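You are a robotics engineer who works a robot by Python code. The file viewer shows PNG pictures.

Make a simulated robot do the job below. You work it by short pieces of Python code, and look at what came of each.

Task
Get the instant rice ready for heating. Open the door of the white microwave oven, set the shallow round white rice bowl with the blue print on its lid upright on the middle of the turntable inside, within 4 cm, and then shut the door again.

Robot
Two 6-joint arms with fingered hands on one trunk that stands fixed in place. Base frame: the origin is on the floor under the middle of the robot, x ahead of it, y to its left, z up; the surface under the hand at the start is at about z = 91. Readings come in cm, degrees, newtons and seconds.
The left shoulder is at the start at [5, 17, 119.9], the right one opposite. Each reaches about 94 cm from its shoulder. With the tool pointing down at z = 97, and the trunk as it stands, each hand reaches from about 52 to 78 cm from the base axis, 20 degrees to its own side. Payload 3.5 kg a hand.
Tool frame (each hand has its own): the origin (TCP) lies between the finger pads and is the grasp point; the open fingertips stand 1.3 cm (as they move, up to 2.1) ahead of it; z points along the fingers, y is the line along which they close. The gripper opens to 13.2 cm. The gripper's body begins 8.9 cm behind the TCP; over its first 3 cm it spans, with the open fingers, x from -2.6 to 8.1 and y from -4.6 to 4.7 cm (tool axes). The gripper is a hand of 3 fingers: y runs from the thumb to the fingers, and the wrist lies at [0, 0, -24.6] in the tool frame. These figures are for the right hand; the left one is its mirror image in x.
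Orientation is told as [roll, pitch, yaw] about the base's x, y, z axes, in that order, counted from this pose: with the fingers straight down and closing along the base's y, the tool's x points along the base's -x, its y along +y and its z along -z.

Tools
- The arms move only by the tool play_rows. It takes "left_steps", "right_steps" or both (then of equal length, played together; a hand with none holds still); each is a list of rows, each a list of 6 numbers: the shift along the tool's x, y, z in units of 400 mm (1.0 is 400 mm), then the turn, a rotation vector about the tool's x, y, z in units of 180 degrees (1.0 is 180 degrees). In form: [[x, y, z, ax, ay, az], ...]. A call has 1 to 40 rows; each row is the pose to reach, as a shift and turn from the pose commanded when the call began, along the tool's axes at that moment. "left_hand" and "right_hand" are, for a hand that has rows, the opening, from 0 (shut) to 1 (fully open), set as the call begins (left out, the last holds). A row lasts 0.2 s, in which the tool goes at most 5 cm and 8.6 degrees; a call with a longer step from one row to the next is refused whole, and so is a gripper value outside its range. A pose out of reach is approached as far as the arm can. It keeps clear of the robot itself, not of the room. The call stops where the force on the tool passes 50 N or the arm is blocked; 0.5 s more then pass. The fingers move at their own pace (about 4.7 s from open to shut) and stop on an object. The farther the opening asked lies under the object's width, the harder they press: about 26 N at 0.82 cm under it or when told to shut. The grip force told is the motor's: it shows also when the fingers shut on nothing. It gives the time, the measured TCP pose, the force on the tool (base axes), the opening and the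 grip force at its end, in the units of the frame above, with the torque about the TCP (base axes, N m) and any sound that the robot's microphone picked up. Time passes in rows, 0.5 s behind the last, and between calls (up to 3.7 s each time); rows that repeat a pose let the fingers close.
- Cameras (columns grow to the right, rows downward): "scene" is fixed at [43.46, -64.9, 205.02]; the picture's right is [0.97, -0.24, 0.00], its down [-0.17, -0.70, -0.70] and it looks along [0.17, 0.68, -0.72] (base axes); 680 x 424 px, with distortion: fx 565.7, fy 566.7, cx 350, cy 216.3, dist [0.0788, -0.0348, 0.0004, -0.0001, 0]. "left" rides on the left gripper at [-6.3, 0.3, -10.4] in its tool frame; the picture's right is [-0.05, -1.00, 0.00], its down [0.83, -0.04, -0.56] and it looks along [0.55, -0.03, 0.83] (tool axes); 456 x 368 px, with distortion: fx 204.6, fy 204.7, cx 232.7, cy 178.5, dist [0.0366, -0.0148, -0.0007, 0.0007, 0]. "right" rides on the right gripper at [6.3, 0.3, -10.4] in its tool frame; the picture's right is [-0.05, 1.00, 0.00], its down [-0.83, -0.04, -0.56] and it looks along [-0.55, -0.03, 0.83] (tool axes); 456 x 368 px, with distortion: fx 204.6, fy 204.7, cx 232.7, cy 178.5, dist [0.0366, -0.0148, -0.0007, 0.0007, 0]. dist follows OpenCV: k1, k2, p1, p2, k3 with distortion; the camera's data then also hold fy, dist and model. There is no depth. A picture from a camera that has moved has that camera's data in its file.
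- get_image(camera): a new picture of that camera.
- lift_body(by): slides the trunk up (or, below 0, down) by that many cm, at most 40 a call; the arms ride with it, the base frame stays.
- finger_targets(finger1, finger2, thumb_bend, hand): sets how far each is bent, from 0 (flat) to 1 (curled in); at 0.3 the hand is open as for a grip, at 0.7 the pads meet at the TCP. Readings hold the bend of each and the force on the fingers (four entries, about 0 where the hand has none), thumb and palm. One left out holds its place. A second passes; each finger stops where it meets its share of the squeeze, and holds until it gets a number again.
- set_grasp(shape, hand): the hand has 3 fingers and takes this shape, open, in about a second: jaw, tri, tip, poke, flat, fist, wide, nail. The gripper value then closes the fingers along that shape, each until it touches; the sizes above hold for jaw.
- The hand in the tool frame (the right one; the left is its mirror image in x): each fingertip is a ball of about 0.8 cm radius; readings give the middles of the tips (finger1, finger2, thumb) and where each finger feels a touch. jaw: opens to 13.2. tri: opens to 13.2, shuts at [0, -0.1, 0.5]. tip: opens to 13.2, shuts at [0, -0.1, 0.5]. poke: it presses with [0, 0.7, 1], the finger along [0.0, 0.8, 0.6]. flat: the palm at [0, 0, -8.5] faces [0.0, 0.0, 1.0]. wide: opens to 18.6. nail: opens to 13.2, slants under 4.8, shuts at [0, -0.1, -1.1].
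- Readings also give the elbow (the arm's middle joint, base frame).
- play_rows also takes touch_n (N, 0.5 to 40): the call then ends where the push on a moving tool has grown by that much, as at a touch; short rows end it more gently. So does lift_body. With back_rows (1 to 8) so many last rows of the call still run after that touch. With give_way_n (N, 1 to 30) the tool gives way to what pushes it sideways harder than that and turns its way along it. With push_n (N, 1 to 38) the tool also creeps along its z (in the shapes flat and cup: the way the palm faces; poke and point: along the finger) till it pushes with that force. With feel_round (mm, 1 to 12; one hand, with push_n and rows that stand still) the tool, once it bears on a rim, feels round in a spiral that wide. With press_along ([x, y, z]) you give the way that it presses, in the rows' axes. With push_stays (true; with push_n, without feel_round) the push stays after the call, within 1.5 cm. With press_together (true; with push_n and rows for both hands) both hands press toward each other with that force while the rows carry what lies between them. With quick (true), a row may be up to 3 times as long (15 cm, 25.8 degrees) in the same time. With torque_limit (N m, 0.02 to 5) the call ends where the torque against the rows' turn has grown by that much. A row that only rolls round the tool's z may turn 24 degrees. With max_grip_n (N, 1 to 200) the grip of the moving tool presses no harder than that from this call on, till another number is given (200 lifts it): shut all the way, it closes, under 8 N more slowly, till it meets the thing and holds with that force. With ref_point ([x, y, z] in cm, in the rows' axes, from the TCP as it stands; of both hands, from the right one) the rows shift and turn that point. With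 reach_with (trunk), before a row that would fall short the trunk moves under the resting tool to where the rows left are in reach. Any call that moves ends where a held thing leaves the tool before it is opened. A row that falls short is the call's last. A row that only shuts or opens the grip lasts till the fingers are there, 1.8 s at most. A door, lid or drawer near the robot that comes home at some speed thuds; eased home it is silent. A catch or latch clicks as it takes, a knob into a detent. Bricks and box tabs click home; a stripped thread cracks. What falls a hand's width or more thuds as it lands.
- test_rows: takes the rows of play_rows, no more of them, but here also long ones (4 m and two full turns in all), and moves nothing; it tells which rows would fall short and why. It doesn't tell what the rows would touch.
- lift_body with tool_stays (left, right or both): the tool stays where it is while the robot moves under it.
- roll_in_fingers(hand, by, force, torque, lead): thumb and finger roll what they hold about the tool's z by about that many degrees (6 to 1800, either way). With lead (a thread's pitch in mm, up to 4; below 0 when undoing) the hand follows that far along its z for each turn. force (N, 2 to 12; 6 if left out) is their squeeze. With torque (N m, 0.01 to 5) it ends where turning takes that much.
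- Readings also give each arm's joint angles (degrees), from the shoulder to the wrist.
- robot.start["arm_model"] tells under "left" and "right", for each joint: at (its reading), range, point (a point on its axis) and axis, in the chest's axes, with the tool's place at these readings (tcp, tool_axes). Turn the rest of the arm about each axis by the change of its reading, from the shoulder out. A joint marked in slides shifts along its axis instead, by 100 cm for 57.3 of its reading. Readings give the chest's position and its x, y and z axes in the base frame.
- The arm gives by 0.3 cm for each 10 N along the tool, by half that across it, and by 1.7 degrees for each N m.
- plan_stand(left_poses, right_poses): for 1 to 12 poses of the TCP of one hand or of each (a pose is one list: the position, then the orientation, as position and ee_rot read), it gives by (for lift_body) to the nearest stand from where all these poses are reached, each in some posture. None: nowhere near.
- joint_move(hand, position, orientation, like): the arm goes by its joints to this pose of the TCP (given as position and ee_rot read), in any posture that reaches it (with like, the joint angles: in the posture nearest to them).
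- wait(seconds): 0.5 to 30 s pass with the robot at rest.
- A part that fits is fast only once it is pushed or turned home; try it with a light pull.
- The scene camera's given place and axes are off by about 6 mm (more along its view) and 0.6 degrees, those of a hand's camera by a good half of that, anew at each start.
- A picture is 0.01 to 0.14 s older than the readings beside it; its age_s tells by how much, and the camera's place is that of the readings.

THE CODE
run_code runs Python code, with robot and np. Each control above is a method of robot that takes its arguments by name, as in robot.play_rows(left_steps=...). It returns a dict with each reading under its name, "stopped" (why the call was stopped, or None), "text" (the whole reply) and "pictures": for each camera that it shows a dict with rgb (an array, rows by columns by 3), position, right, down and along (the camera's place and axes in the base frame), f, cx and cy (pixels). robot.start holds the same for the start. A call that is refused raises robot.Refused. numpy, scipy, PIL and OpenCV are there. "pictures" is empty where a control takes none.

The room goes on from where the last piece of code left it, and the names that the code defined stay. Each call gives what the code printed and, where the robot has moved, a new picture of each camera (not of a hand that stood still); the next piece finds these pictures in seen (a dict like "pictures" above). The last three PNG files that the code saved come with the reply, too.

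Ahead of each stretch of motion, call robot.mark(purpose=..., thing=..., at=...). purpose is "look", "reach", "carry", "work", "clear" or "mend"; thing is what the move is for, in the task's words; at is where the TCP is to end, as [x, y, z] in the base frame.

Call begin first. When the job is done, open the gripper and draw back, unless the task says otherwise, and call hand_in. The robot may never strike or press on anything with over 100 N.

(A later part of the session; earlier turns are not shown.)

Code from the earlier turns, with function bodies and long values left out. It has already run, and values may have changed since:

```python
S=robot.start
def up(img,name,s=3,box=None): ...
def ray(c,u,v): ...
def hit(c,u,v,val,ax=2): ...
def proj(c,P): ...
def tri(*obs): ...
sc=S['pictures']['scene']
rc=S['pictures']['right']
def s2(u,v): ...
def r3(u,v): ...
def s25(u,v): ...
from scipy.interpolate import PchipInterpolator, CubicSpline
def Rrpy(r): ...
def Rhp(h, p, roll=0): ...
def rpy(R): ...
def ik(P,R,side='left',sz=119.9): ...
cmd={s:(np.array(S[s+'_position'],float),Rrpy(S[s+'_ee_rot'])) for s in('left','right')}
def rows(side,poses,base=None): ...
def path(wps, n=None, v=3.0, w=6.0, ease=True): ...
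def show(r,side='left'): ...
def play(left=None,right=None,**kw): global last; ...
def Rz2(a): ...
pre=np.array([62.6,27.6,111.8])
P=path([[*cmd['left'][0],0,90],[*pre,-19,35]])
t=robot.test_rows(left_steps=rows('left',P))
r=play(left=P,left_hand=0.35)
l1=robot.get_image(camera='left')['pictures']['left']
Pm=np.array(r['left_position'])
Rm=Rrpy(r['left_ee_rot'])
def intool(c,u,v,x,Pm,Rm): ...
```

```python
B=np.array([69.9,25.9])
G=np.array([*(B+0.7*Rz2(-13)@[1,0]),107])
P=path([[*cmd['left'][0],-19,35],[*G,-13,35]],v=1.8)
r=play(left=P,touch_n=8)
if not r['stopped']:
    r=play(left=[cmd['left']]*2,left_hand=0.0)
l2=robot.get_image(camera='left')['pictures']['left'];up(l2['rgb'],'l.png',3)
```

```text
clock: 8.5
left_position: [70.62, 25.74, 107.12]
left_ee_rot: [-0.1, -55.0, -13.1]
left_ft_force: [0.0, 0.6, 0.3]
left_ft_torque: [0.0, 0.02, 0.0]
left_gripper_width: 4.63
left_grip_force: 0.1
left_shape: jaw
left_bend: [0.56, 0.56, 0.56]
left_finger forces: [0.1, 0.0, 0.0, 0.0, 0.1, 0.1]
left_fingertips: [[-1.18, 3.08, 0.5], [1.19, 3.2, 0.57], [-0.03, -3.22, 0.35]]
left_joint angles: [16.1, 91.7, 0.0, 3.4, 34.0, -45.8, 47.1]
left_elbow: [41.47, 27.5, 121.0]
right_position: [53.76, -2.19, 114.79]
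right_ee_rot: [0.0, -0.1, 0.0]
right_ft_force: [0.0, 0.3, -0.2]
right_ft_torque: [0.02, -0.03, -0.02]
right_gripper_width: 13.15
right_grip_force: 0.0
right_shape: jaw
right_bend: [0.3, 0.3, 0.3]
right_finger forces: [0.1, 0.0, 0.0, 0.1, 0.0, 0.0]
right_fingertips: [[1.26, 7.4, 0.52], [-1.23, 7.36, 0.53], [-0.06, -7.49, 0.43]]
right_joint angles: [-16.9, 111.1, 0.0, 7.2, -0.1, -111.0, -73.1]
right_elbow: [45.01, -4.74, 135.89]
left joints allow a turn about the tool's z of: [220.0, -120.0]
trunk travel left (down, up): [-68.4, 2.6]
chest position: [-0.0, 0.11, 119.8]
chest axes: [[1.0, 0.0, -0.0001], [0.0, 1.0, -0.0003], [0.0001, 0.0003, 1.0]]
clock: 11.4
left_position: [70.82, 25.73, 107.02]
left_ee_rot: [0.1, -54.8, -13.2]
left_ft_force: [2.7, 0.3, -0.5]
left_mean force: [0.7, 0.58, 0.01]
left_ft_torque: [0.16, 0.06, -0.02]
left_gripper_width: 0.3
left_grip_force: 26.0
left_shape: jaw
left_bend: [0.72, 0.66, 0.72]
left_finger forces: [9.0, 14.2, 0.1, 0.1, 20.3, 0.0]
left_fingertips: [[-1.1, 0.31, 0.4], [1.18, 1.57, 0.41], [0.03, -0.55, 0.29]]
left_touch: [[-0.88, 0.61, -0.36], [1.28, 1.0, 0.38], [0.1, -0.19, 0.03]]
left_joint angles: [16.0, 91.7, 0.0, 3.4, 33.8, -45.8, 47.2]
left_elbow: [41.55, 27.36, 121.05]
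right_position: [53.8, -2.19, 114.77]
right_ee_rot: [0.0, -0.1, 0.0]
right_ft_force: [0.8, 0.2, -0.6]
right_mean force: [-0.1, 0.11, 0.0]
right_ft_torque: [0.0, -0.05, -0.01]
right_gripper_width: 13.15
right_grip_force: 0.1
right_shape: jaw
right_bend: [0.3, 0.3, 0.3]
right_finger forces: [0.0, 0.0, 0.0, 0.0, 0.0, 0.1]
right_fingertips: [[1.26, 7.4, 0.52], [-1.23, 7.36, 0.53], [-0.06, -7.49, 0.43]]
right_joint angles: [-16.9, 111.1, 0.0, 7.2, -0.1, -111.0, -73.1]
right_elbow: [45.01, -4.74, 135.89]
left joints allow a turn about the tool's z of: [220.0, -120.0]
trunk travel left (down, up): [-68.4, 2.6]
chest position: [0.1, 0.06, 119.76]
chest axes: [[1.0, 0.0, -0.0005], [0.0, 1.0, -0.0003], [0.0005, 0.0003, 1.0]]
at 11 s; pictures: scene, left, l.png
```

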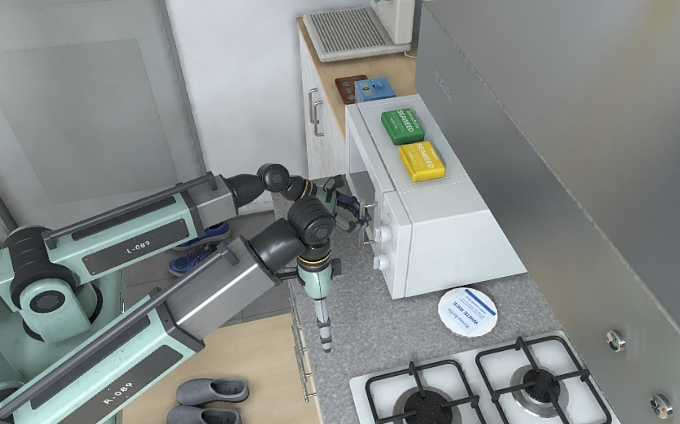

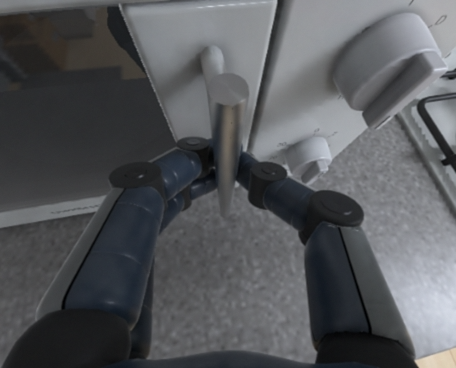

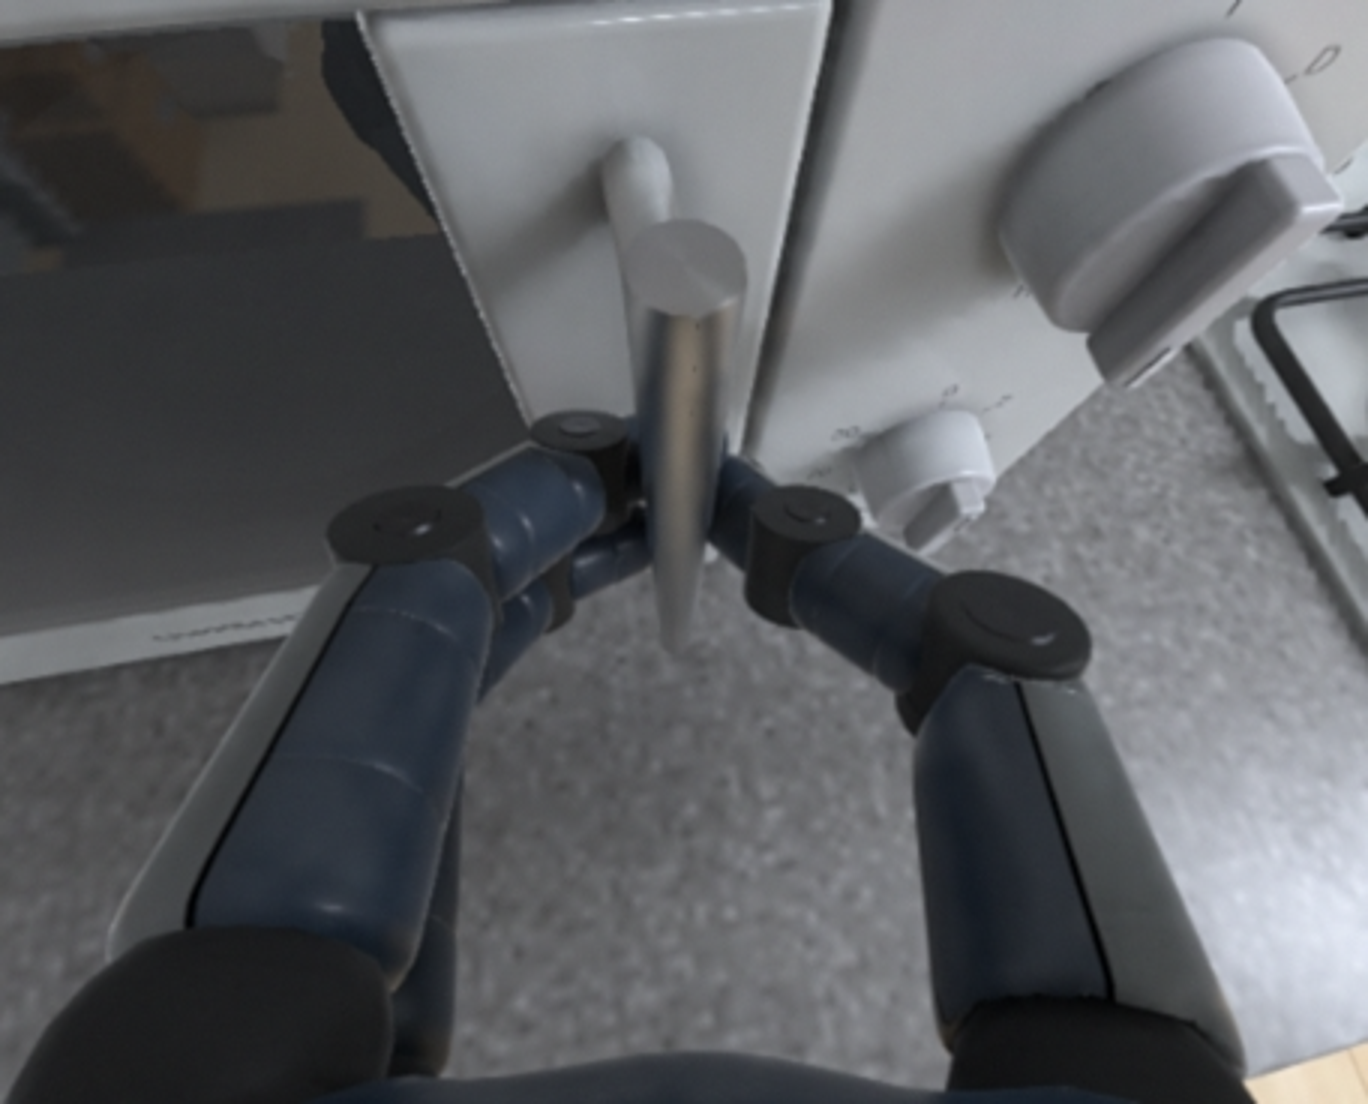

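```python
print('bar top',tri((l2,*r3(692,268)),(l1,*r3(657,120))))
print('bar bot',tri((l2,*r3(677,645)),(l1,*r3(665,480))))
print('post',tri((l2,*r3(637,168)),(l1,*r3(618,97))))
print('knob0',tri((l2,*r3(950,391)),(l1,*r3(840,266))))
for p in [(0,683),(280,645)]: print(hit(l2,*r3(*p),92.5))
for z in (117.8,118.2): print(z,[hit(sc,*s2(*p),z) for p in [(127,177),(180,170),(397,782),(456,772),(319,612)]])
H=np.array([75.3,57.]);B=np.array([70.05,25.9])
hd=PchipInterpolator([0,10,20,30,40,60,85],[-13,-25,-35,-42,-44,-44,-42])
def doorpose(th,H=None,B=None,z=107):
    b=H+Rz2(-th)@(B-H);h=float(hd(th))
    return (np.array([*(b+0.6*Rz2(h)@[1,0]),z]),Rhp(h,35))
ths=[0.5,1.3,2.4,3.8,5.5,7.8,10.5,13.5,16.5,19.5,22.5,25.5,28,30]
P=[doorpose(t,H,B) for t in ths]
print(np.array([ik(*p) for p in P])[:,:5])
print(robot.test_rows(left_steps=rows('left',P))['text'])
```

```text
bar top (array([ 69.42,  26.43, 114.68]), [0.04, 0.04])
bar bot (array([69.96, 26.28, 98.22]), [0.01, 0.01])
post (array([ 73.22,  26.34, 112.55]), [0.09, 0.09])
knob0 (array([ 74.37,  17.76, 103.95]), [0.06, 0.06])
[74.61 51.82 92.5 ]
[74.13 41.68 92.5 ]
117.8 [array([ 72.86,  57.44, 117.8 ]), array([ 75.74,  57.37, 117.8 ]), array([ 73.48,  12.03, 117.8 ]), array([ 76.08,  11.97, 117.8 ]), array([ 73.25,  22.85, 117.8 ])]
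118.2 [array([ 72.73,  56.88, 118.2 ]), array([ 75.59,  56.81, 118.2 ]), array([ 73.35,  11.67, 118.2 ]), array([ 75.93,  11.62, 118.2 ]), array([ 73.12,  22.45, 118.2 ])]
[[ 47.72  16.45   1.47  46.07 -34.77]
 [ 47.51  17.05   1.48  47.02 -36.07]
 [ 47.24  17.89   1.49  48.37 -37.74]
 [ 46.92  18.96   1.5   50.13 -39.7 ]
 [ 46.58  20.27   1.51  52.34 -41.83]
 [ 46.2   22.06   1.52  55.41 -44.33]
 [ 45.84  24.17   1.53  59.06 -46.76]
 [ 45.59  26.52   1.54  63.21 -48.97]
 [ 45.46  28.86   1.55  67.34 -50.72]
 [ 45.42  31.15   1.55  71.28 -52.05]
 [ 45.46  33.41   1.55  75.07 -53.06]
 [ 45.64  35.65   1.54  78.8  -53.83]
 [ 45.77  37.45   1.54  81.57 -54.27]
 [ 45.81  38.86   1.54  83.41 -54.5 ]]
every row is in reach
left fingertips at the last pose, as now bent (base frame): [[56.6, 31.8, 107.8], [56.5, 33.5, 105.8], [55.5, 31.6, 106.9]]
at 11 s; pictures: scene
```

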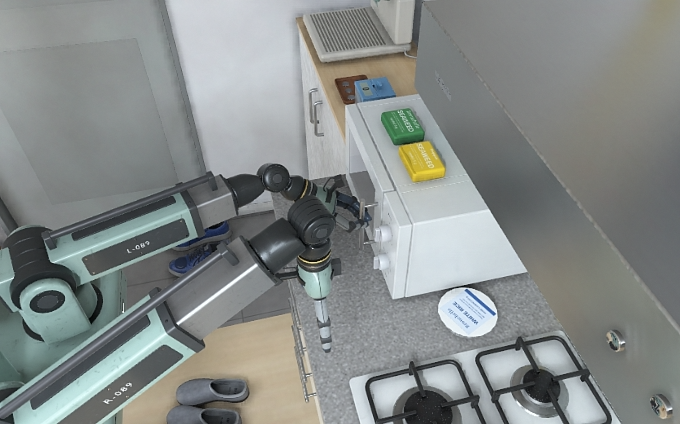

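```python
robot.mark(purpose='work',thing='door of the white microwave oven',at=[float(x) for x in doorpose(80,H,B)[0]])
r=play(left=P,give_way_n=6)
print(P[-1][0])
l3=robot.get_image(camera='left')['pictures']['left']
s3=robot.get_image(camera='scene')['pictures']['scene'];up(s3['rgb'],'s2.png',5,(240,70,480,310))
```

```text
clock: 13.5
left_position: [66.34, 26.7, 107.03]
left_ee_rot: [0.1, -54.9, -22.3]
left_ft_force: [-0.4, -1.3, 0.5]
left_ft_torque: [0.01, -0.02, 0.03]
left_gripper_width: 0.0
left_grip_force: 19.7
left_shape: jaw
left_bend: [0.73, 0.72, 0.73]
left_finger forces: [0.0, 0.1, 0.0, 0.0, 1.0, 0.0]
left_fingertips: [[-1.18, 0.12, 0.3], [1.16, 0.55, 0.15], [-0.05, -0.02, 0.11]]
left_touch: [-, -, [0.24, -0.47, -1.87]]
left_joint angles: [22.1, 91.8, 0.0, 2.3, 43.9, -55.4, 32.0]
left_elbow: [38.32, 30.39, 121.2]
right_position: [53.78, -2.22, 114.78]
right_ee_rot: [0.1, -0.1, 0.0]
right_ft_force: [-0.1, 0.3, 0.1]
right_ft_torque: [0.04, -0.01, -0.02]
right_gripper_width: 13.15
right_grip_force: 0.1
right_shape: jaw
right_bend: [0.3, 0.3, 0.3]
right_finger forces: [0.0, 0.0, 0.1, 0.0, 0.0, 0.0]
right_fingertips: [[1.26, 7.4, 0.52], [-1.23, 7.36, 0.53], [-0.06, -7.49, 0.43]]
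right_joint angles: [-16.9, 111.1, 0.0, 7.2, -0.1, -111.0, -73.1]
right_elbow: [45.01, -4.74, 135.89]
left joints allow a turn about the tool's z of: [200.0, -140.0]
trunk travel left (down, up): [-68.4, 2.6]
chest position: [0.07, 0.03, 119.76]
chest axes: [[1.0, 0.0, -0.0003], [0.0, 1.0, -0.0001], [0.0003, 0.0001, 1.0]]
stopped in row 8 (left hand): the held thing left the tool; the commanded pose is now the measured one
[ 55.65  32.29 107.  ]
at 13 s; pictures: scene, left, s2.png
```

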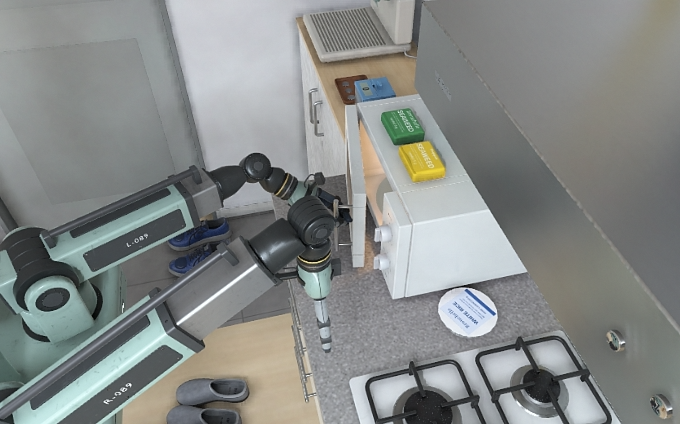

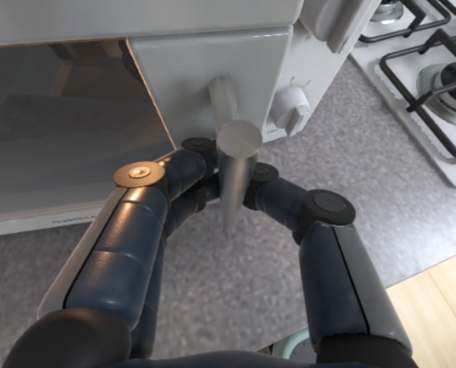

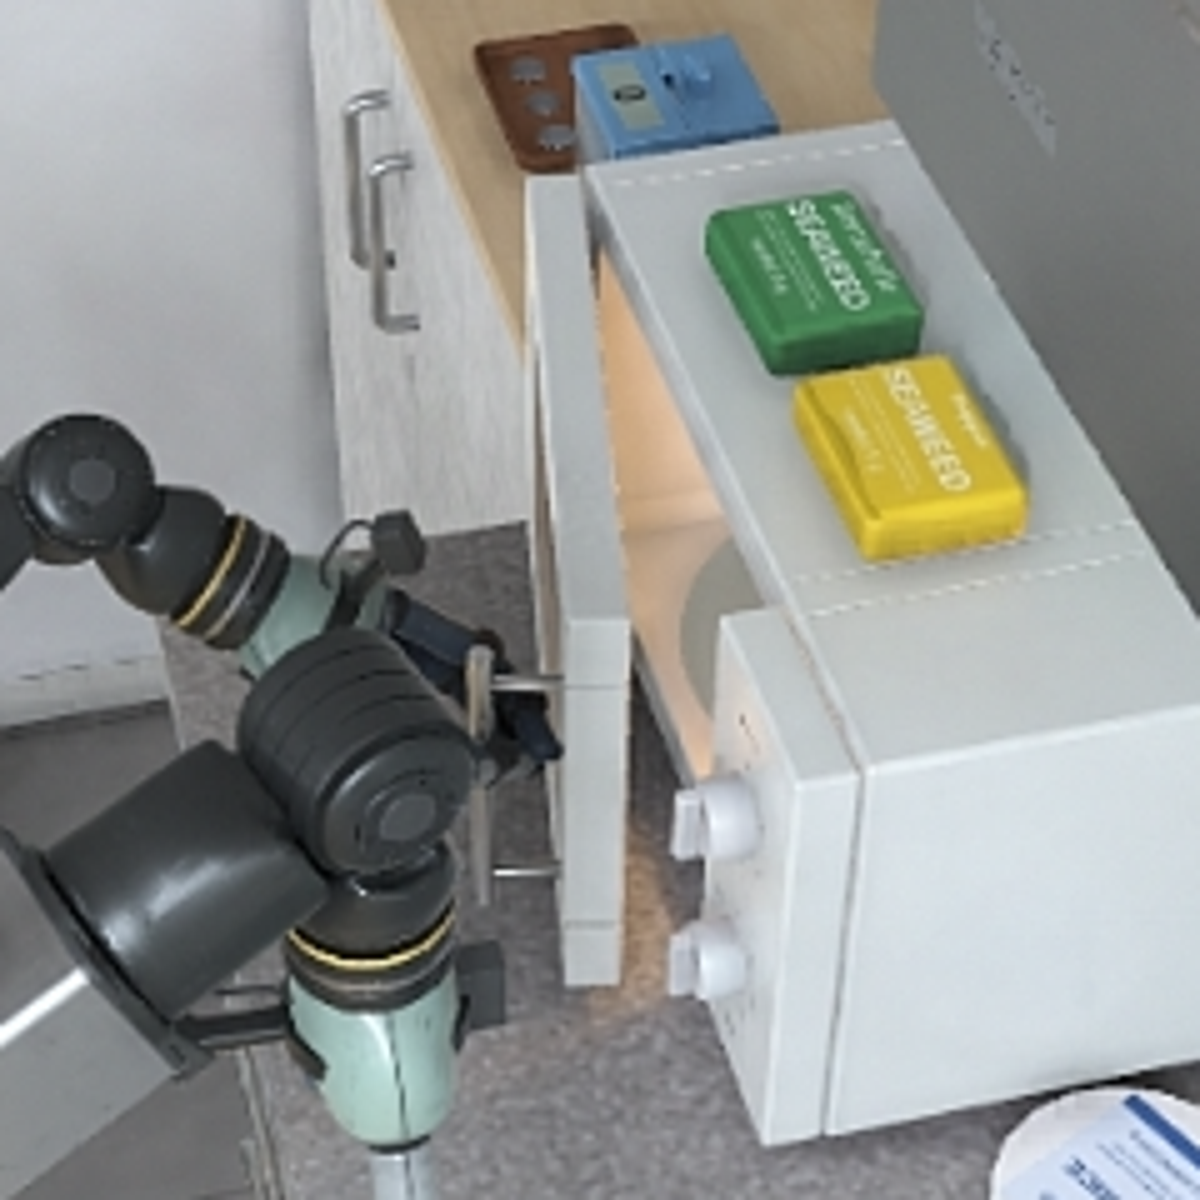

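```python
def s3c(u,v): return (240+(u+.5)/5-.5,70+(v+.5)/5-.5)
print([hit(sc,*s3c(*p),118.1) for p in [(527,177),(578,176),(567,620),(628,618)]])
H=np.array([73.9,56.9])
ths=[9.2,11,13.5,17,21,25,29,33,37,41,45,49,53,57,61,65,68.5,72,75,77.5,79.5,81,81.7,82]
P=[doorpose(t,H,B) for t in ths]
print(P[0][0]);print(np.array([ik(*p) for p in P])[::3,:5])
t=robot.test_rows(left_steps=rows('left',P))['text'];print(t)
if t.startswith('every'):
    robot.mark(purpose='work',thing='door of the white microwave oven',at=[float(x) for x in P[-1][0]])
    r=play(left=P,give_way_n=6)
    print(P[-1][0])
    l4=robot.get_image(camera='left')['pictures']['left']
    r4=robot.get_image(camera='right')['pictures']['right'];up(r4['rgb'],'r.png',3)
    s4=robot.get_image(camera='scene')['pictures']['scene'];up(s4['rgb'],'s2.png',5,(180,70,480,310))
```

```text
[array([ 72.76,  57.02, 118.1 ]), array([ 75.39,  56.45, 118.1 ]), array([ 66.43,  23.71, 118.1 ]), array([ 69.1 ,  23.17, 118.1 ])]
[ 65.69  26.67 107.  ]
[[ 45.91  22.89   1.53  57.11 -45.53]
 [ 45.22  28.81   1.55  67.68 -50.84]
 [ 45.27  37.57   1.55  82.07 -54.33]
 [ 45.38  45.89   1.55  90.8  -55.01]
 [ 46.95  53.76   1.5   97.22 -54.9 ]
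 [ 50.48  60.21   1.39 102.33 -54.41]
 [ 54.37  64.17   1.29 104.88 -54.01]
 [ 56.99  65.92   1.23 105.72 -53.85]]
every row is in reach
left fingertips at the last pose, as now bent (base frame): [[44.0, 55.4, 107.9], [43.2, 56.7, 105.9], [43.3, 56.0, 107.0]]
clock: 18.9
left_position: [43.37, 55.95, 107.01]
left_ee_rot: [0.1, -55.3, -42.6]
left_ft_force: [3.7, -1.0, 0.2]
left_ft_torque: [-0.02, -0.05, -0.05]
left_gripper_width: 0.0
left_grip_force: 26.2
left_shape: jaw
left_bend: [0.73, 0.71, 0.77]
left_finger forces: [0.0, 8.5, 0.1, 0.1, 0.0, 0.1]
left_fingertips: [[-1.16, 0.08, 0.37], [1.23, 0.7, 0.24], [-0.07, 0.21, -0.12]]
left_touch: [-, [0.97, 0.64, -0.22], -]
left_joint angles: [66.0, 91.3, 0.0, 9.0, 54.0, -105.9, -9.8]
left_elbow: [24.34, 60.39, 120.96]
right_position: [53.78, -2.14, 114.78]
right_ee_rot: [0.0, -0.1, 0.0]
right_ft_force: [0.4, 0.1, 0.7]
right_ft_torque: [0.02, -0.02, -0.01]
right_gripper_width: 13.15
right_grip_force: 0.1
right_shape: jaw
right_bend: [0.3, 0.3, 0.3]
right_finger forces: [0.0, 0.0, 0.0, 0.0, 0.0, 0.0]
right_fingertips: [[1.26, 7.4, 0.52], [-1.23, 7.36, 0.53], [-0.06, -7.49, 0.43]]
right_joint angles: [-16.9, 111.1, 0.0, 7.2, -0.1, -111.0, -73.1]
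right_elbow: [45.01, -4.74, 135.89]
left joints allow a turn about the tool's z of: [160.0, -180.0]
trunk travel left (down, up): [-68.4, 2.6]
chest position: [0.08, 0.11, 119.76]
chest axes: [[1.0, -0.0001, -0.0003], [0.0001, 1.0, -0.0007], [0.0003, 0.0007, 1.0]]
[ 43.11  55.99 107.  ]
at 19 s; pictures: scene, left, r.png, s2.png
```

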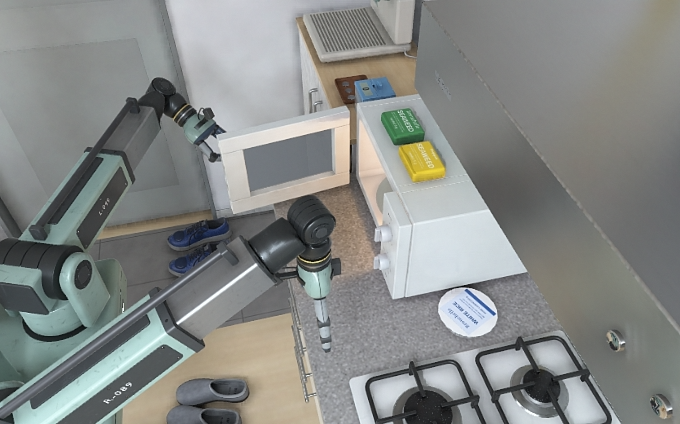

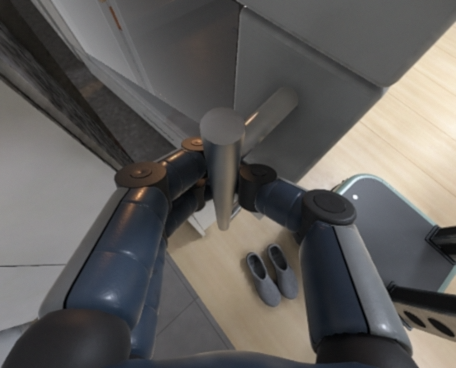

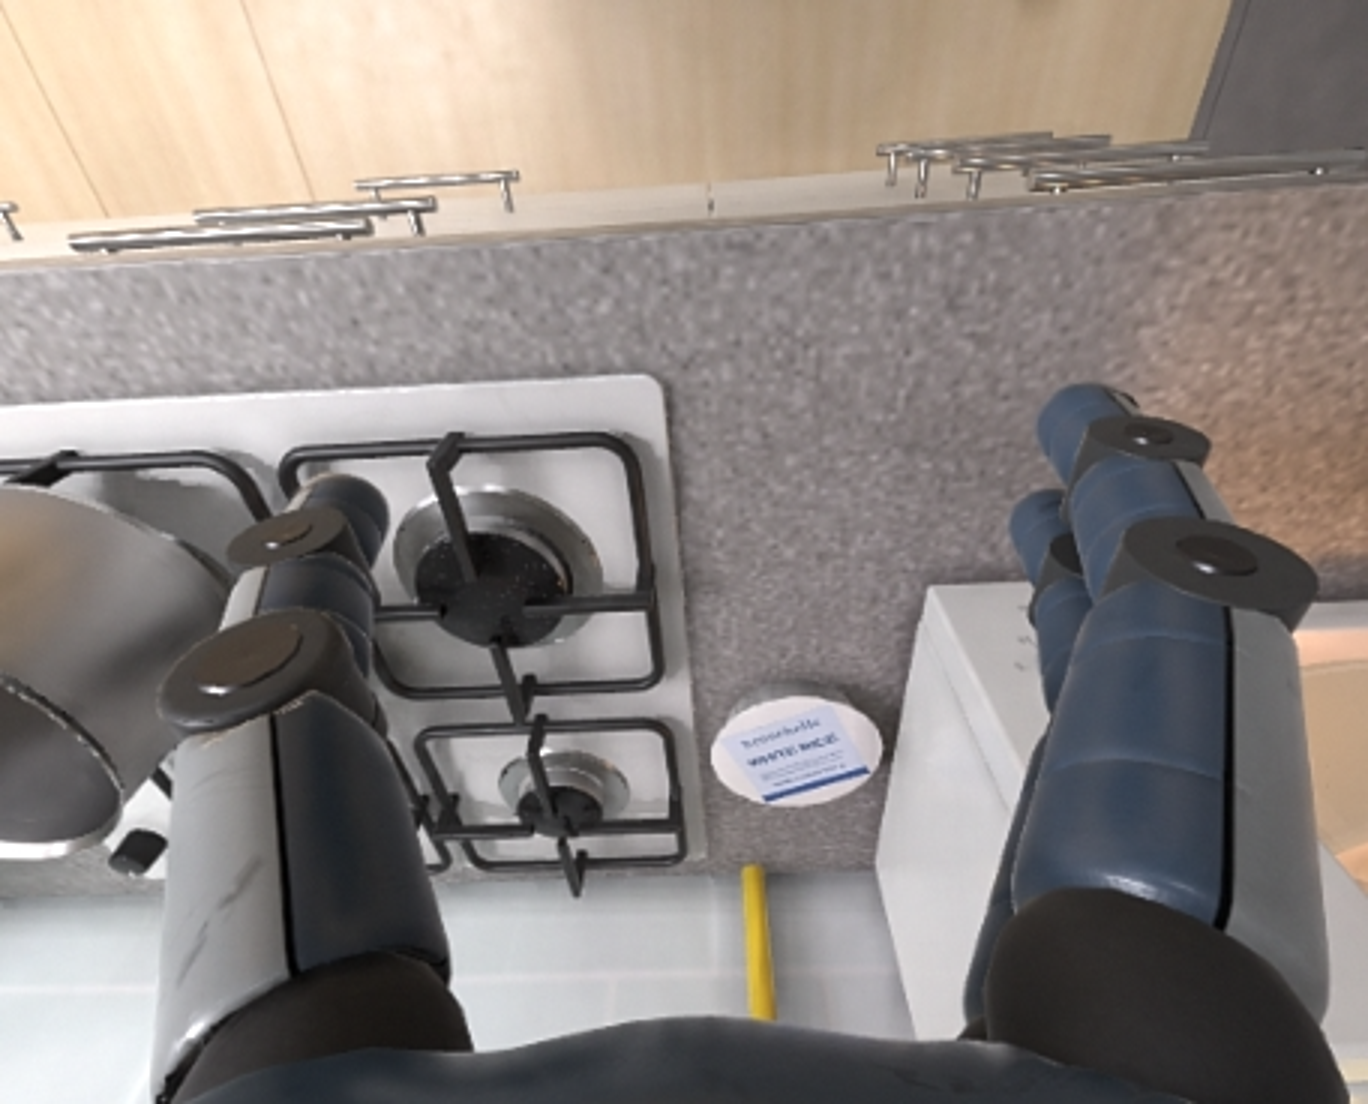

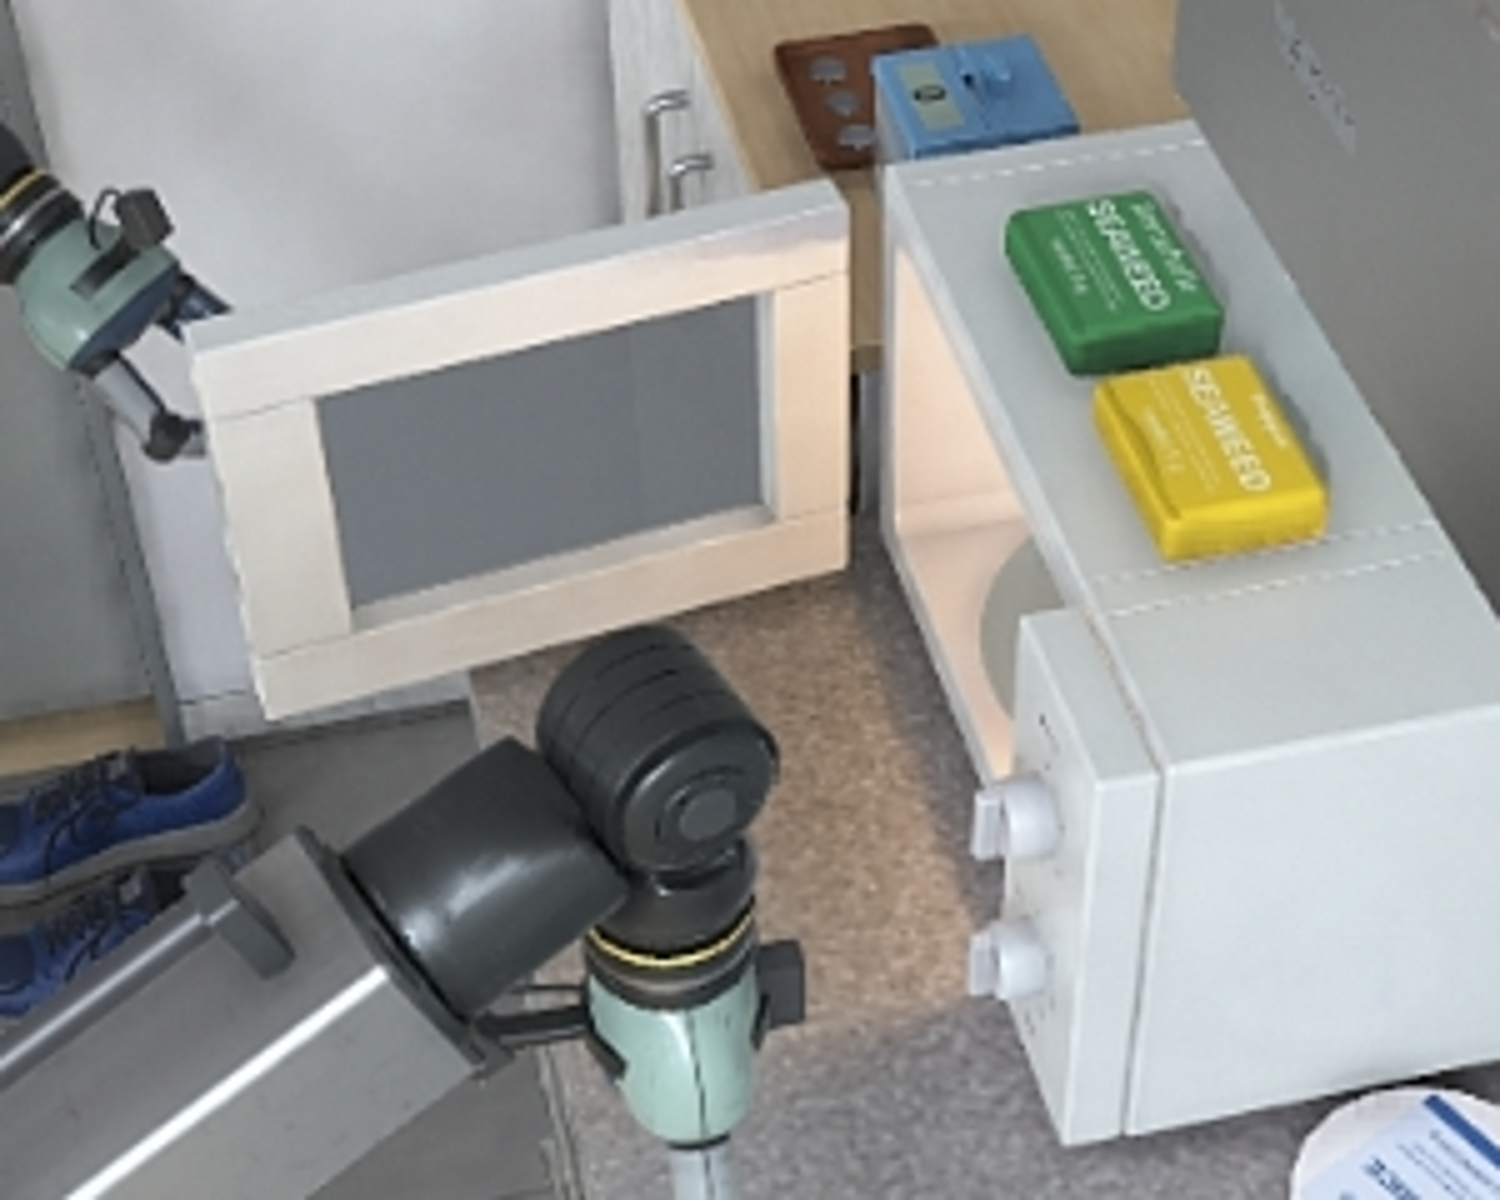

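```python
def s4c(u,v): return (180+(u+.5)/5-.5,70+(v+.5)/5-.5)
print('door',[hit(sc,*s4c(*p),118.1) for p in [(829,180),(848,207),(186,325),(195,352)]])
print('left face',[hit(sc,*s4c(*p),57.0,1) for p in [(886,168),(884,540)]])
for y in (55,55.5): print('cav',[hit(sc,*s4c(*p),y,1) for p in [(897,245),(897,533),(1020,515)]])
for z in (95,96): print('tt',[hit(sc,*s4c(*p),z) for p in [(1030,538),(995,578),(981,635),(990,685),(1010,720)]])
print('grate')
print(tri((sc,*s25(1030,905)),(rc,*r3(652,603))),tri((sc,*s25(1030,905)),(l1,*r3(1205,315))))
print(tri((sc,*s25(1298,845)),(rc,*r3(680,826))))
print(tri((sc,*s25(922,948)),(l1,*r3(1285,478))),tri((rc,*r3(627,448)),(l1,*r3(1285,478))))
for p in [(922,948),(1140,906),(1196,886),(1405,848)]: print(hit(sc,*s25(*p),93))
up(r4['rgb'],'r.png',14,(215,215,315,285))
up(l1['rgb'],'l.png',12,(305,0,405,100))
```

```text
door [array([ 72.8 ,  56.73, 118.1 ]), array([ 73.19,  54.15, 118.1 ]), array([ 38.96,  52.39, 118.1 ]), array([ 39.19,  50.14, 118.1 ])]
left face [array([ 75.97,  57.  , 118.13]), array([76.09, 57.  , 91.78])]
cav [array([ 76.09,  55.  , 114.59]), array([76.34, 55.  , 94.02]), array([83.87, 55.  , 93.79])]
cav [array([ 76.23,  55.5 , 114.21]), array([76.48, 55.5 , 93.55]), array([84.04, 55.5 , 93.33])]
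tt [array([83.43, 51.63, 95.  ]), array([80.51, 48.84, 95.  ]), array([78.44, 44.51, 95.  ]), array([77.83, 40.57, 95.  ]), array([78.14, 37.71, 95.  ])]
tt [array([83.07, 50.57, 96.  ]), array([80.17, 47.81, 96.  ]), array([78.12, 43.52, 96.  ]), array([77.52, 39.61, 96.  ]), array([77.82, 36.78, 96.  ])]
grate
(array([72.18, -6.39, 94.78]), [0.4, 0.4]) (array([72.34, -6.73, 95.1 ]), [0.55, 0.55])
(array([97.22, -6.35, 94.65]), [0.31, 0.31])
(array([62.51, -7.38, 92.99]), [0.49, 0.49]) (array([62.68, -6.81, 93.36]), [0.28, 0.28])
[62.01 -7.43 93.  ]
[81.66 -8.17 93.  ]
[87.2 -7.5 93. ]
[106.96  -8.3   93.  ]
at 19 s; pictures: r.png, l.png
```

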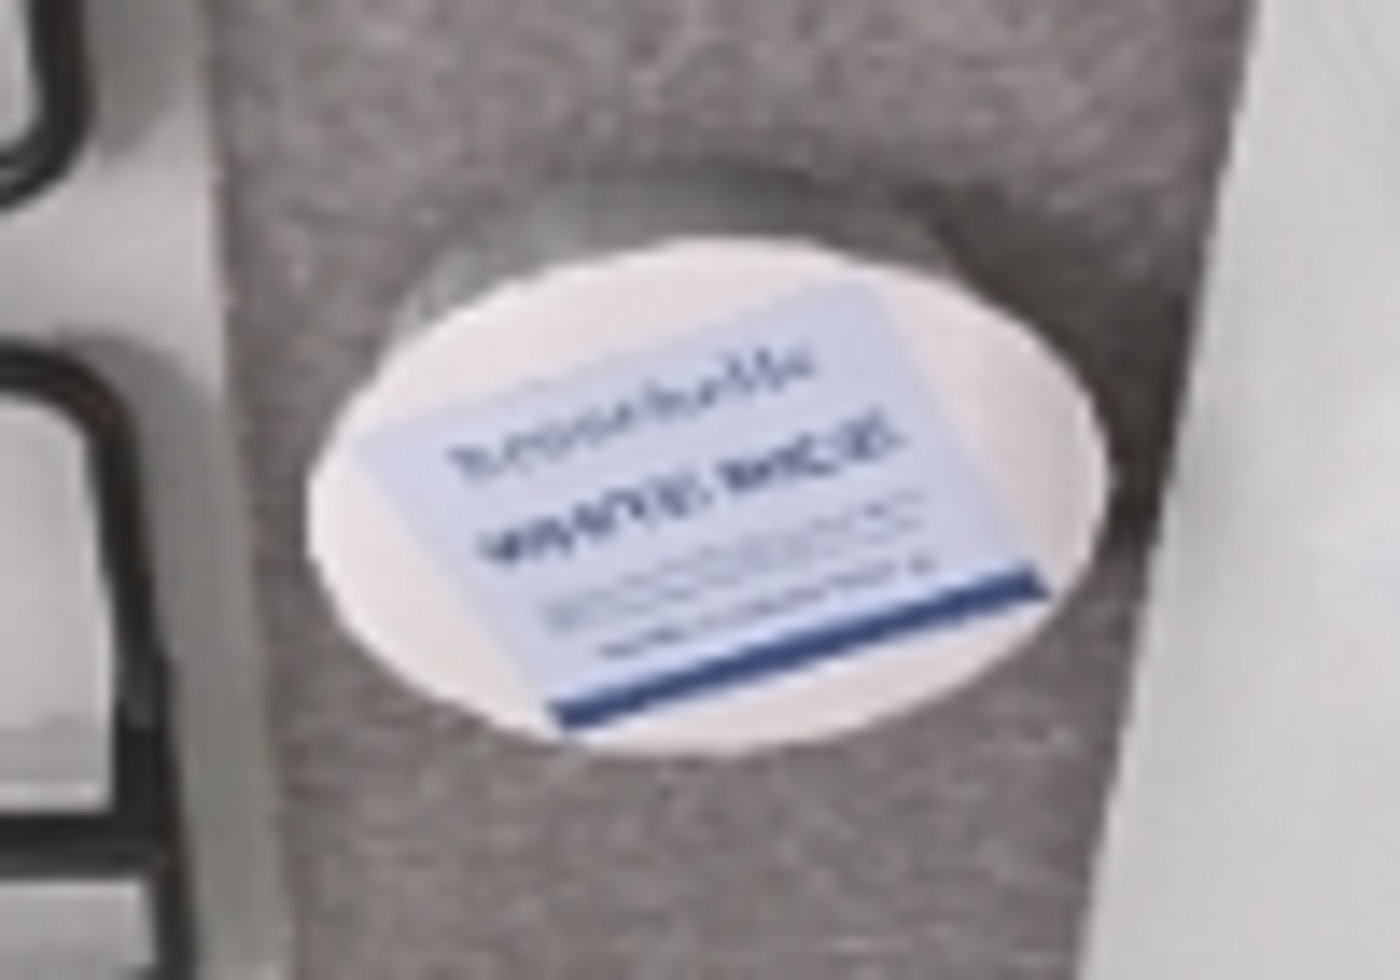

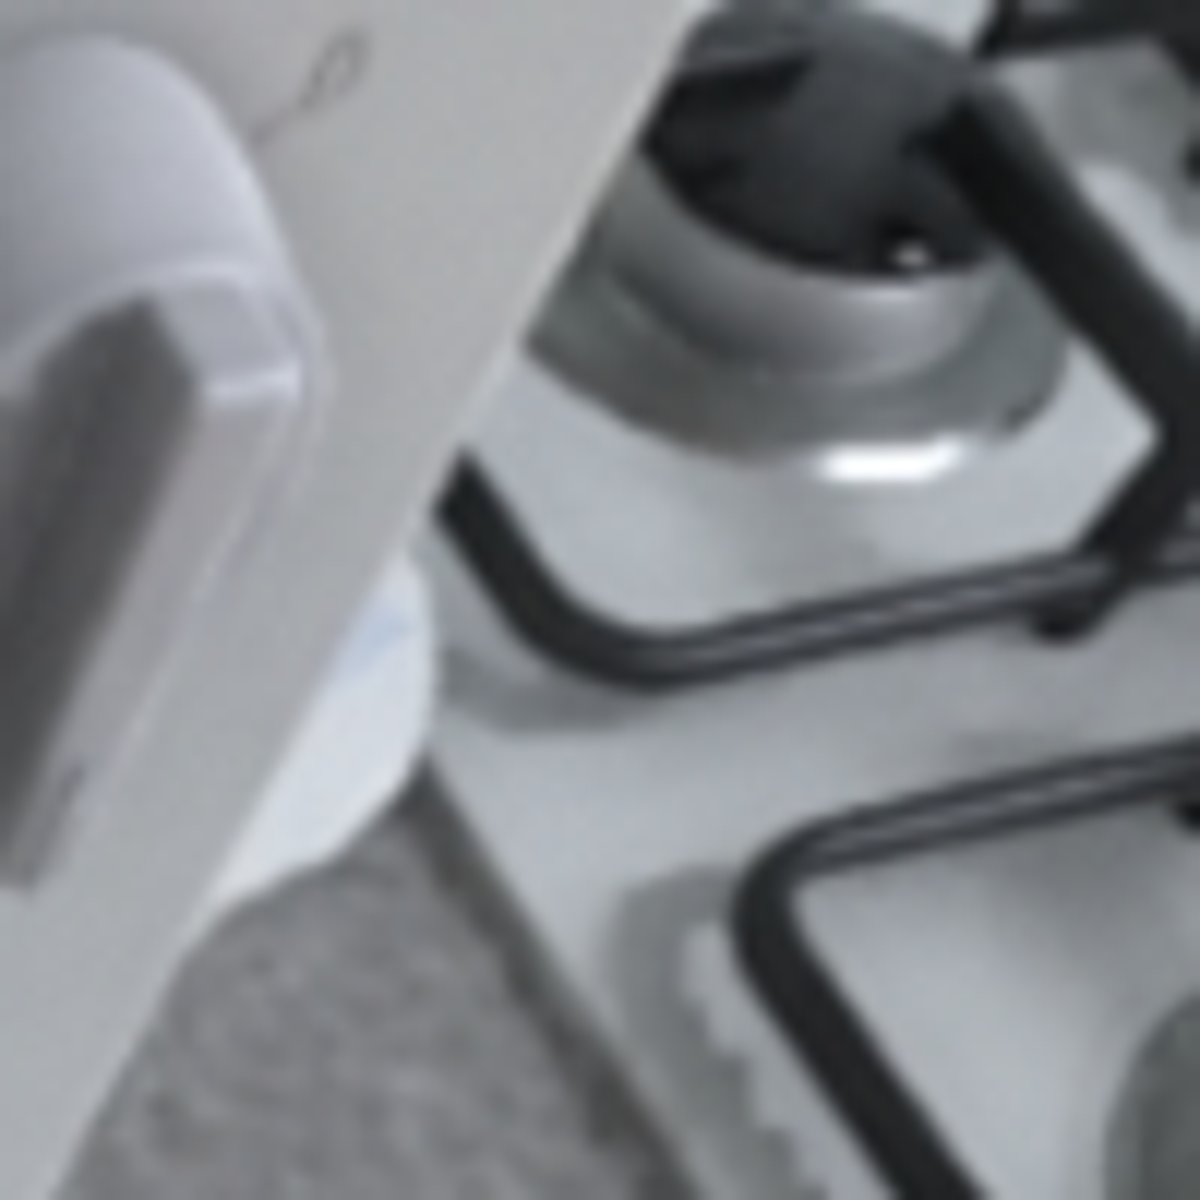

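```python
Pm=np.array(S['right_position']);Rm=Rrpy(S['right_ee_rot'])
for n,p,x in [('ftip',(1085,430),1.2),('fdip',(1147,432),2.2),('fpip',(1215,553),2.35),('fmcp',(1130,1040),2.4),('f2tip',(1045,525),-1.2),('ttip',(345,515),0),('tdip',(287,535),1),('tpip',(245,665),1.15)]: print(n,intool(rc,*r3(*p),x,Pm,Rm))
print('bar now',hit(l4,222,127,114.5),'before',hit(l2,*r3(692,268),114.5))
def r14(u,v): return (215+(u+.5)/14-.5,215+(v+.5)/14-.5)
from scipy.optimize import least_squares
def circ(pts):
    pts=np.array(pts)[:,:2];s=least_squares(lambda q:np.linalg.norm(pts-q[:2],axis=1)-q[2],[*pts.mean(0),6]);return s.x,np.abs(s.fun).max()
rim=[(306,510),(370,385),(520,280),(720,236),(900,262),(1050,355),(1113,480),(1060,610),(880,722),(690,755),(520,728),(370,640)]
for z in (94,94.3,94.6): print(z,circ([hit(r4,*r14(*p),z) for p in rim]))
print([hit(r4,*r14(*p),91) for p in [(680,165),(520,195),(880,205),(420,270)]])
print([hit(r4,*r14(*p),92.3) for p in [(1255,10),(1168,500),(1085,970)]])
rims=[(590,1200),(615,1135),(670,1096),(730,1087),(810,1110),(866,1160),(888,1225),(865,1290),(810,1326),(750,1335),(670,1310),(612,1262)]
for z in (94,94.3,94.6): print(z,circ([hit(sc,*s2(*p),z) for p in rims]))
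print([hit(sc,*s2(*p),92.3) for p in [(366,1145),(700,1075),(1035,1008)]])
```

```text
ftip [1.2  7.18 0.43]
fdip [ 2.2   6.64 -1.84]
fpip [ 2.35  5.38 -5.08]
fmcp [ 2.4   2.18 -9.19]
f2tip [-1.2   7.26  0.86]
ttip [ 0.   -7.56  0.58]
tdip [ 1.   -7.04 -1.72]
tpip [ 1.15 -5.67 -4.95]
bar now [ 41.82  58.04 114.5 ] before [ 69.58  26.36 114.5 ]
94 (array([90.02,  3.74,  6.86]), np.float64(0.1667353911212075))
94.3 (array([89.61,  3.69,  6.79]), np.float64(0.16513575607085862))
94.6 (array([89.21,  3.63,  6.72]), np.float64(0.16353612037469034))
[array([84.64,  3.46, 91.  ]), array([85.25,  0.74, 91.  ]), array([85.78,  6.92, 91.  ]), array([87.06, -1.01, 91.  ])]
[array([80.16, 12.13, 92.3 ]), array([92.21, 12.24, 92.3 ]), array([107.57,  12.37,  92.3 ])]
94 (array([88.93,  3.13,  6.88]), np.float64(0.20202381461485874))
94.3 (array([88.81,  2.94,  6.86]), np.float64(0.20147790309420888))
94.6 (array([88.69,  2.76,  6.84]), np.float64(0.20093199052219823))
[array([73.48, 11.82, 92.3 ]), array([90.78, 11.89, 92.3 ]), array([108.67,  11.82,  92.3 ])]
at 19 s; pictures: none, as the robot has not moved
```

```python
doorend=cmd['left']
W=[[*cmd['left'][0],-42.6,34.7],[39.6,59.8,108.5,-41,35],[37.5,61,115,-30,35],[40,56.5,122.5,-20,35],[48,46,124,-17,36],[55.5,35,123,-14,37],[61,24,121.5,-4,38]]
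P=path(W,v=3.3)
print(len(P));print(np.array([[*p[0],*ik(*p)[:5]] for p in P]))
PR=path([[*cmd['right'][0],0,90],[51,-18,114.8,0,90],[44,-33,114.8,0,90]],n=len(P))
print(robot.test_rows(left_steps=rows('left',P),right_steps=rows('right',PR))['text'])
```

```text
22
[[ 42.93  56.44 107.03  57.86  66.55   1.15 106.3  -53.99]
 [ 41.67  57.81 107.29  58.55  68.21   1.44 107.58 -53.71]
 [ 39.98  59.51 108.18  59.25  70.43   2.32 109.1  -53.61]
 [ 38.59  60.42 110.23  58.75  72.38   4.35 109.31 -54.35]
 [ 37.62  60.94 113.67  57.33  74.12   7.92 107.83 -55.7 ]
 [ 37.66  60.7  116.76  56.07  74.42  11.3  106.18 -56.56]
 [ 38.49  59.14 119.97  54.17  73.36  15.19 104.07 -57.  ]
 [ 39.67  57.05 122.22  52.26  71.47  18.35 101.91 -56.8 ]
 [ 41.03  54.97 122.95  50.69  69.12  19.83  99.93 -56.17]
 [ 42.91  52.53 123.45  49.2   65.76  21.18  97.58 -55.02]
 [ 45.04  49.85 123.8   47.84  61.69  22.41  94.9  -53.4 ]
 [ 47.15  47.14 123.98  46.62  57.32  23.4   92.04 -51.41]
 [ 49.05  44.55 123.97  45.51  53.01  24.12  89.1  -49.22]
 [ 50.92  41.96 123.79  44.57  48.51  24.53  86.06 -46.78]
 [ 52.75  39.34 123.51  43.77  43.82  24.71  82.89 -44.03]
 [ 54.49  36.68 123.19  43.09  38.95  24.78  79.64 -40.89]
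 [ 56.1   33.95 122.88  42.46  33.88  24.84  76.3  -37.16]
 [ 57.61  31.18 122.54  41.85  28.35  24.84  72.63 -32.3 ]
 [ 59.03  28.34 122.15  41.36  22.36  24.69  68.87 -26.14]
 [ 60.15  25.94 121.8   41.14  17.08  24.41  65.98 -20.04]
 [ 60.79  24.49 121.58  41.12  13.84  24.15  64.47 -16.03]
 [ 61.    24.   121.5   41.14  12.76  24.05  64.01 -14.64]]
left hand would fall short: row 18, 19, 20, 21, 22 (row 18: joint 3 at its end (1 is at the shoulder); short by 1.2 cm and 1.0 degrees; the last pose is in reach with the trunk moved by -5.0 cm; with reach_with the robot looks for a place from which the rows are in reach)
left fingertips at the last pose, as now bent (base frame): [[61.9, 24.0, 122.1], [60.4, 24.6, 120.2], [60.8, 24.2, 121.4]]
right fingertips at the last pose, as now bent (base frame): [[42.8, -25.7, 114.6], [45.2, -25.7, 114.6], [44.0, -40.6, 114.7]]
at 19 s; pictures: scene
```

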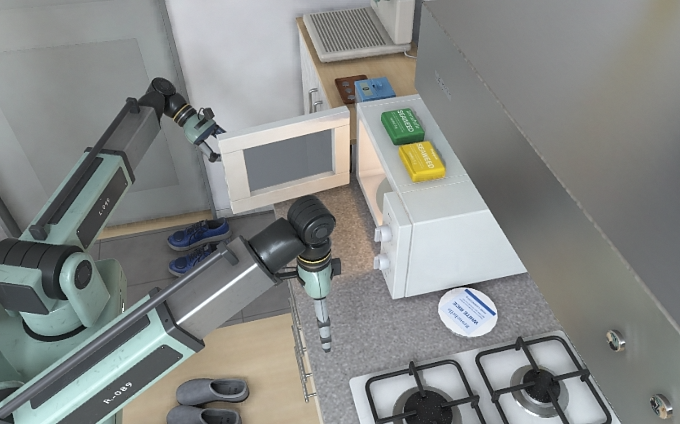

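```python
W=[[*cmd['left'][0],-42.6,34.7],[39.6,59.8,108.5,-41,35],[37.5,61,115,-30,35],[40,56.5,122.5,-20,35],[48,46.5,124,-17,36],[56.5,36,123.5,-14,37],[63,26,122.5,-4,38]]
P=[cmd['left']]*2+path(W,v=3.3)
PR=path([[*cmd['right'][0],0,90],[51,-18,114.8,0,90],[44,-33,114.8,0,90]],n=len(P)-2);PR=[cmd['right']]*2+PR
t=robot.test_rows(left_steps=rows('left',P),right_steps=rows('right',PR))['text'];print(t)
if t.startswith('every'):
    robot.mark(purpose='clear',thing='door of the white microwave oven',at=[63,26,122.5])
    r=play(left=P,right=PR,left_hand=0.26)
    l5=robot.get_image(camera='left')['pictures']['left'];up(l5['rgb'],'l.png',3)
    r5=robot.get_image(camera='right')['pictures']['right'];up(r5['rgb'],'r.png',3)
```

```text
every row is in reach
left fingertips at the last pose, as now bent (base frame): [[63.9, 26.0, 123.1], [62.4, 26.6, 121.2], [62.8, 26.2, 122.4]]
right fingertips at the last pose, as now bent (base frame): [[42.8, -25.7, 114.6], [45.2, -25.7, 114.6], [44.0, -40.6, 114.7]]
clock: 25.6
left_position: [63.04, 25.94, 122.45]
left_ee_rot: [0.1, -51.9, -4.1]
left_ft_force: [-1.4, -0.1, -0.2]
left_ft_torque: [0.02, -0.01, 0.03]
left_gripper_width: 3.35
left_grip_force: 0.2
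left_shape: jaw
left_bend: [0.6, 0.6, 0.6]
left_finger forces: [0.0, 0.1, 0.1, 0.0, 0.1, 0.0]
left_fingertips: [[-1.13, 2.5, 0.48], [1.18, 2.48, 0.41], [-0.07, -2.58, 0.5]]
left_joint angles: [15.0, 114.0, 0.0, 1.0, 16.5, -64.6, 70.7]
left_elbow: [34.9, 24.98, 133.56]
right_position: [43.98, -33.09, 115.03]
right_ee_rot: [0.1, -0.1, 0.0]
right_ft_force: [0.5, 0.4, -0.4]
right_ft_torque: [0.0, 0.0, 0.02]
right_gripper_width: 13.15
right_grip_force: 0.1
right_shape: jaw
right_bend: [0.3, 0.3, 0.3]
right_finger forces: [0.0, 0.0, 0.0, 0.1, 0.1, 0.0]
right_fingertips: [[1.26, 7.4, 0.52], [-1.23, 7.36, 0.53], [-0.06, -7.49, 0.43]]
right_joint angles: [22.6, 115.2, 0.0, 2.6, 0.1, -115.1, -112.6]
right_elbow: [35.44, -29.92, 135.59]
left joints allow a turn about the tool's z of: [240.0, -100.0]
right joints allow a turn about the tool's z of: [280.0, -60.0]
trunk travel left (down, up): [-68.4, 2.6]
chest position: [0.02, -0.04, 119.8]
chest axes: [[1.0, 0.0, 0.0001], [0.0, 1.0, 0.0001], [-0.0001, -0.0001, 1.0]]
at 26 s; pictures: scene, right, left, l.png, r.png
```

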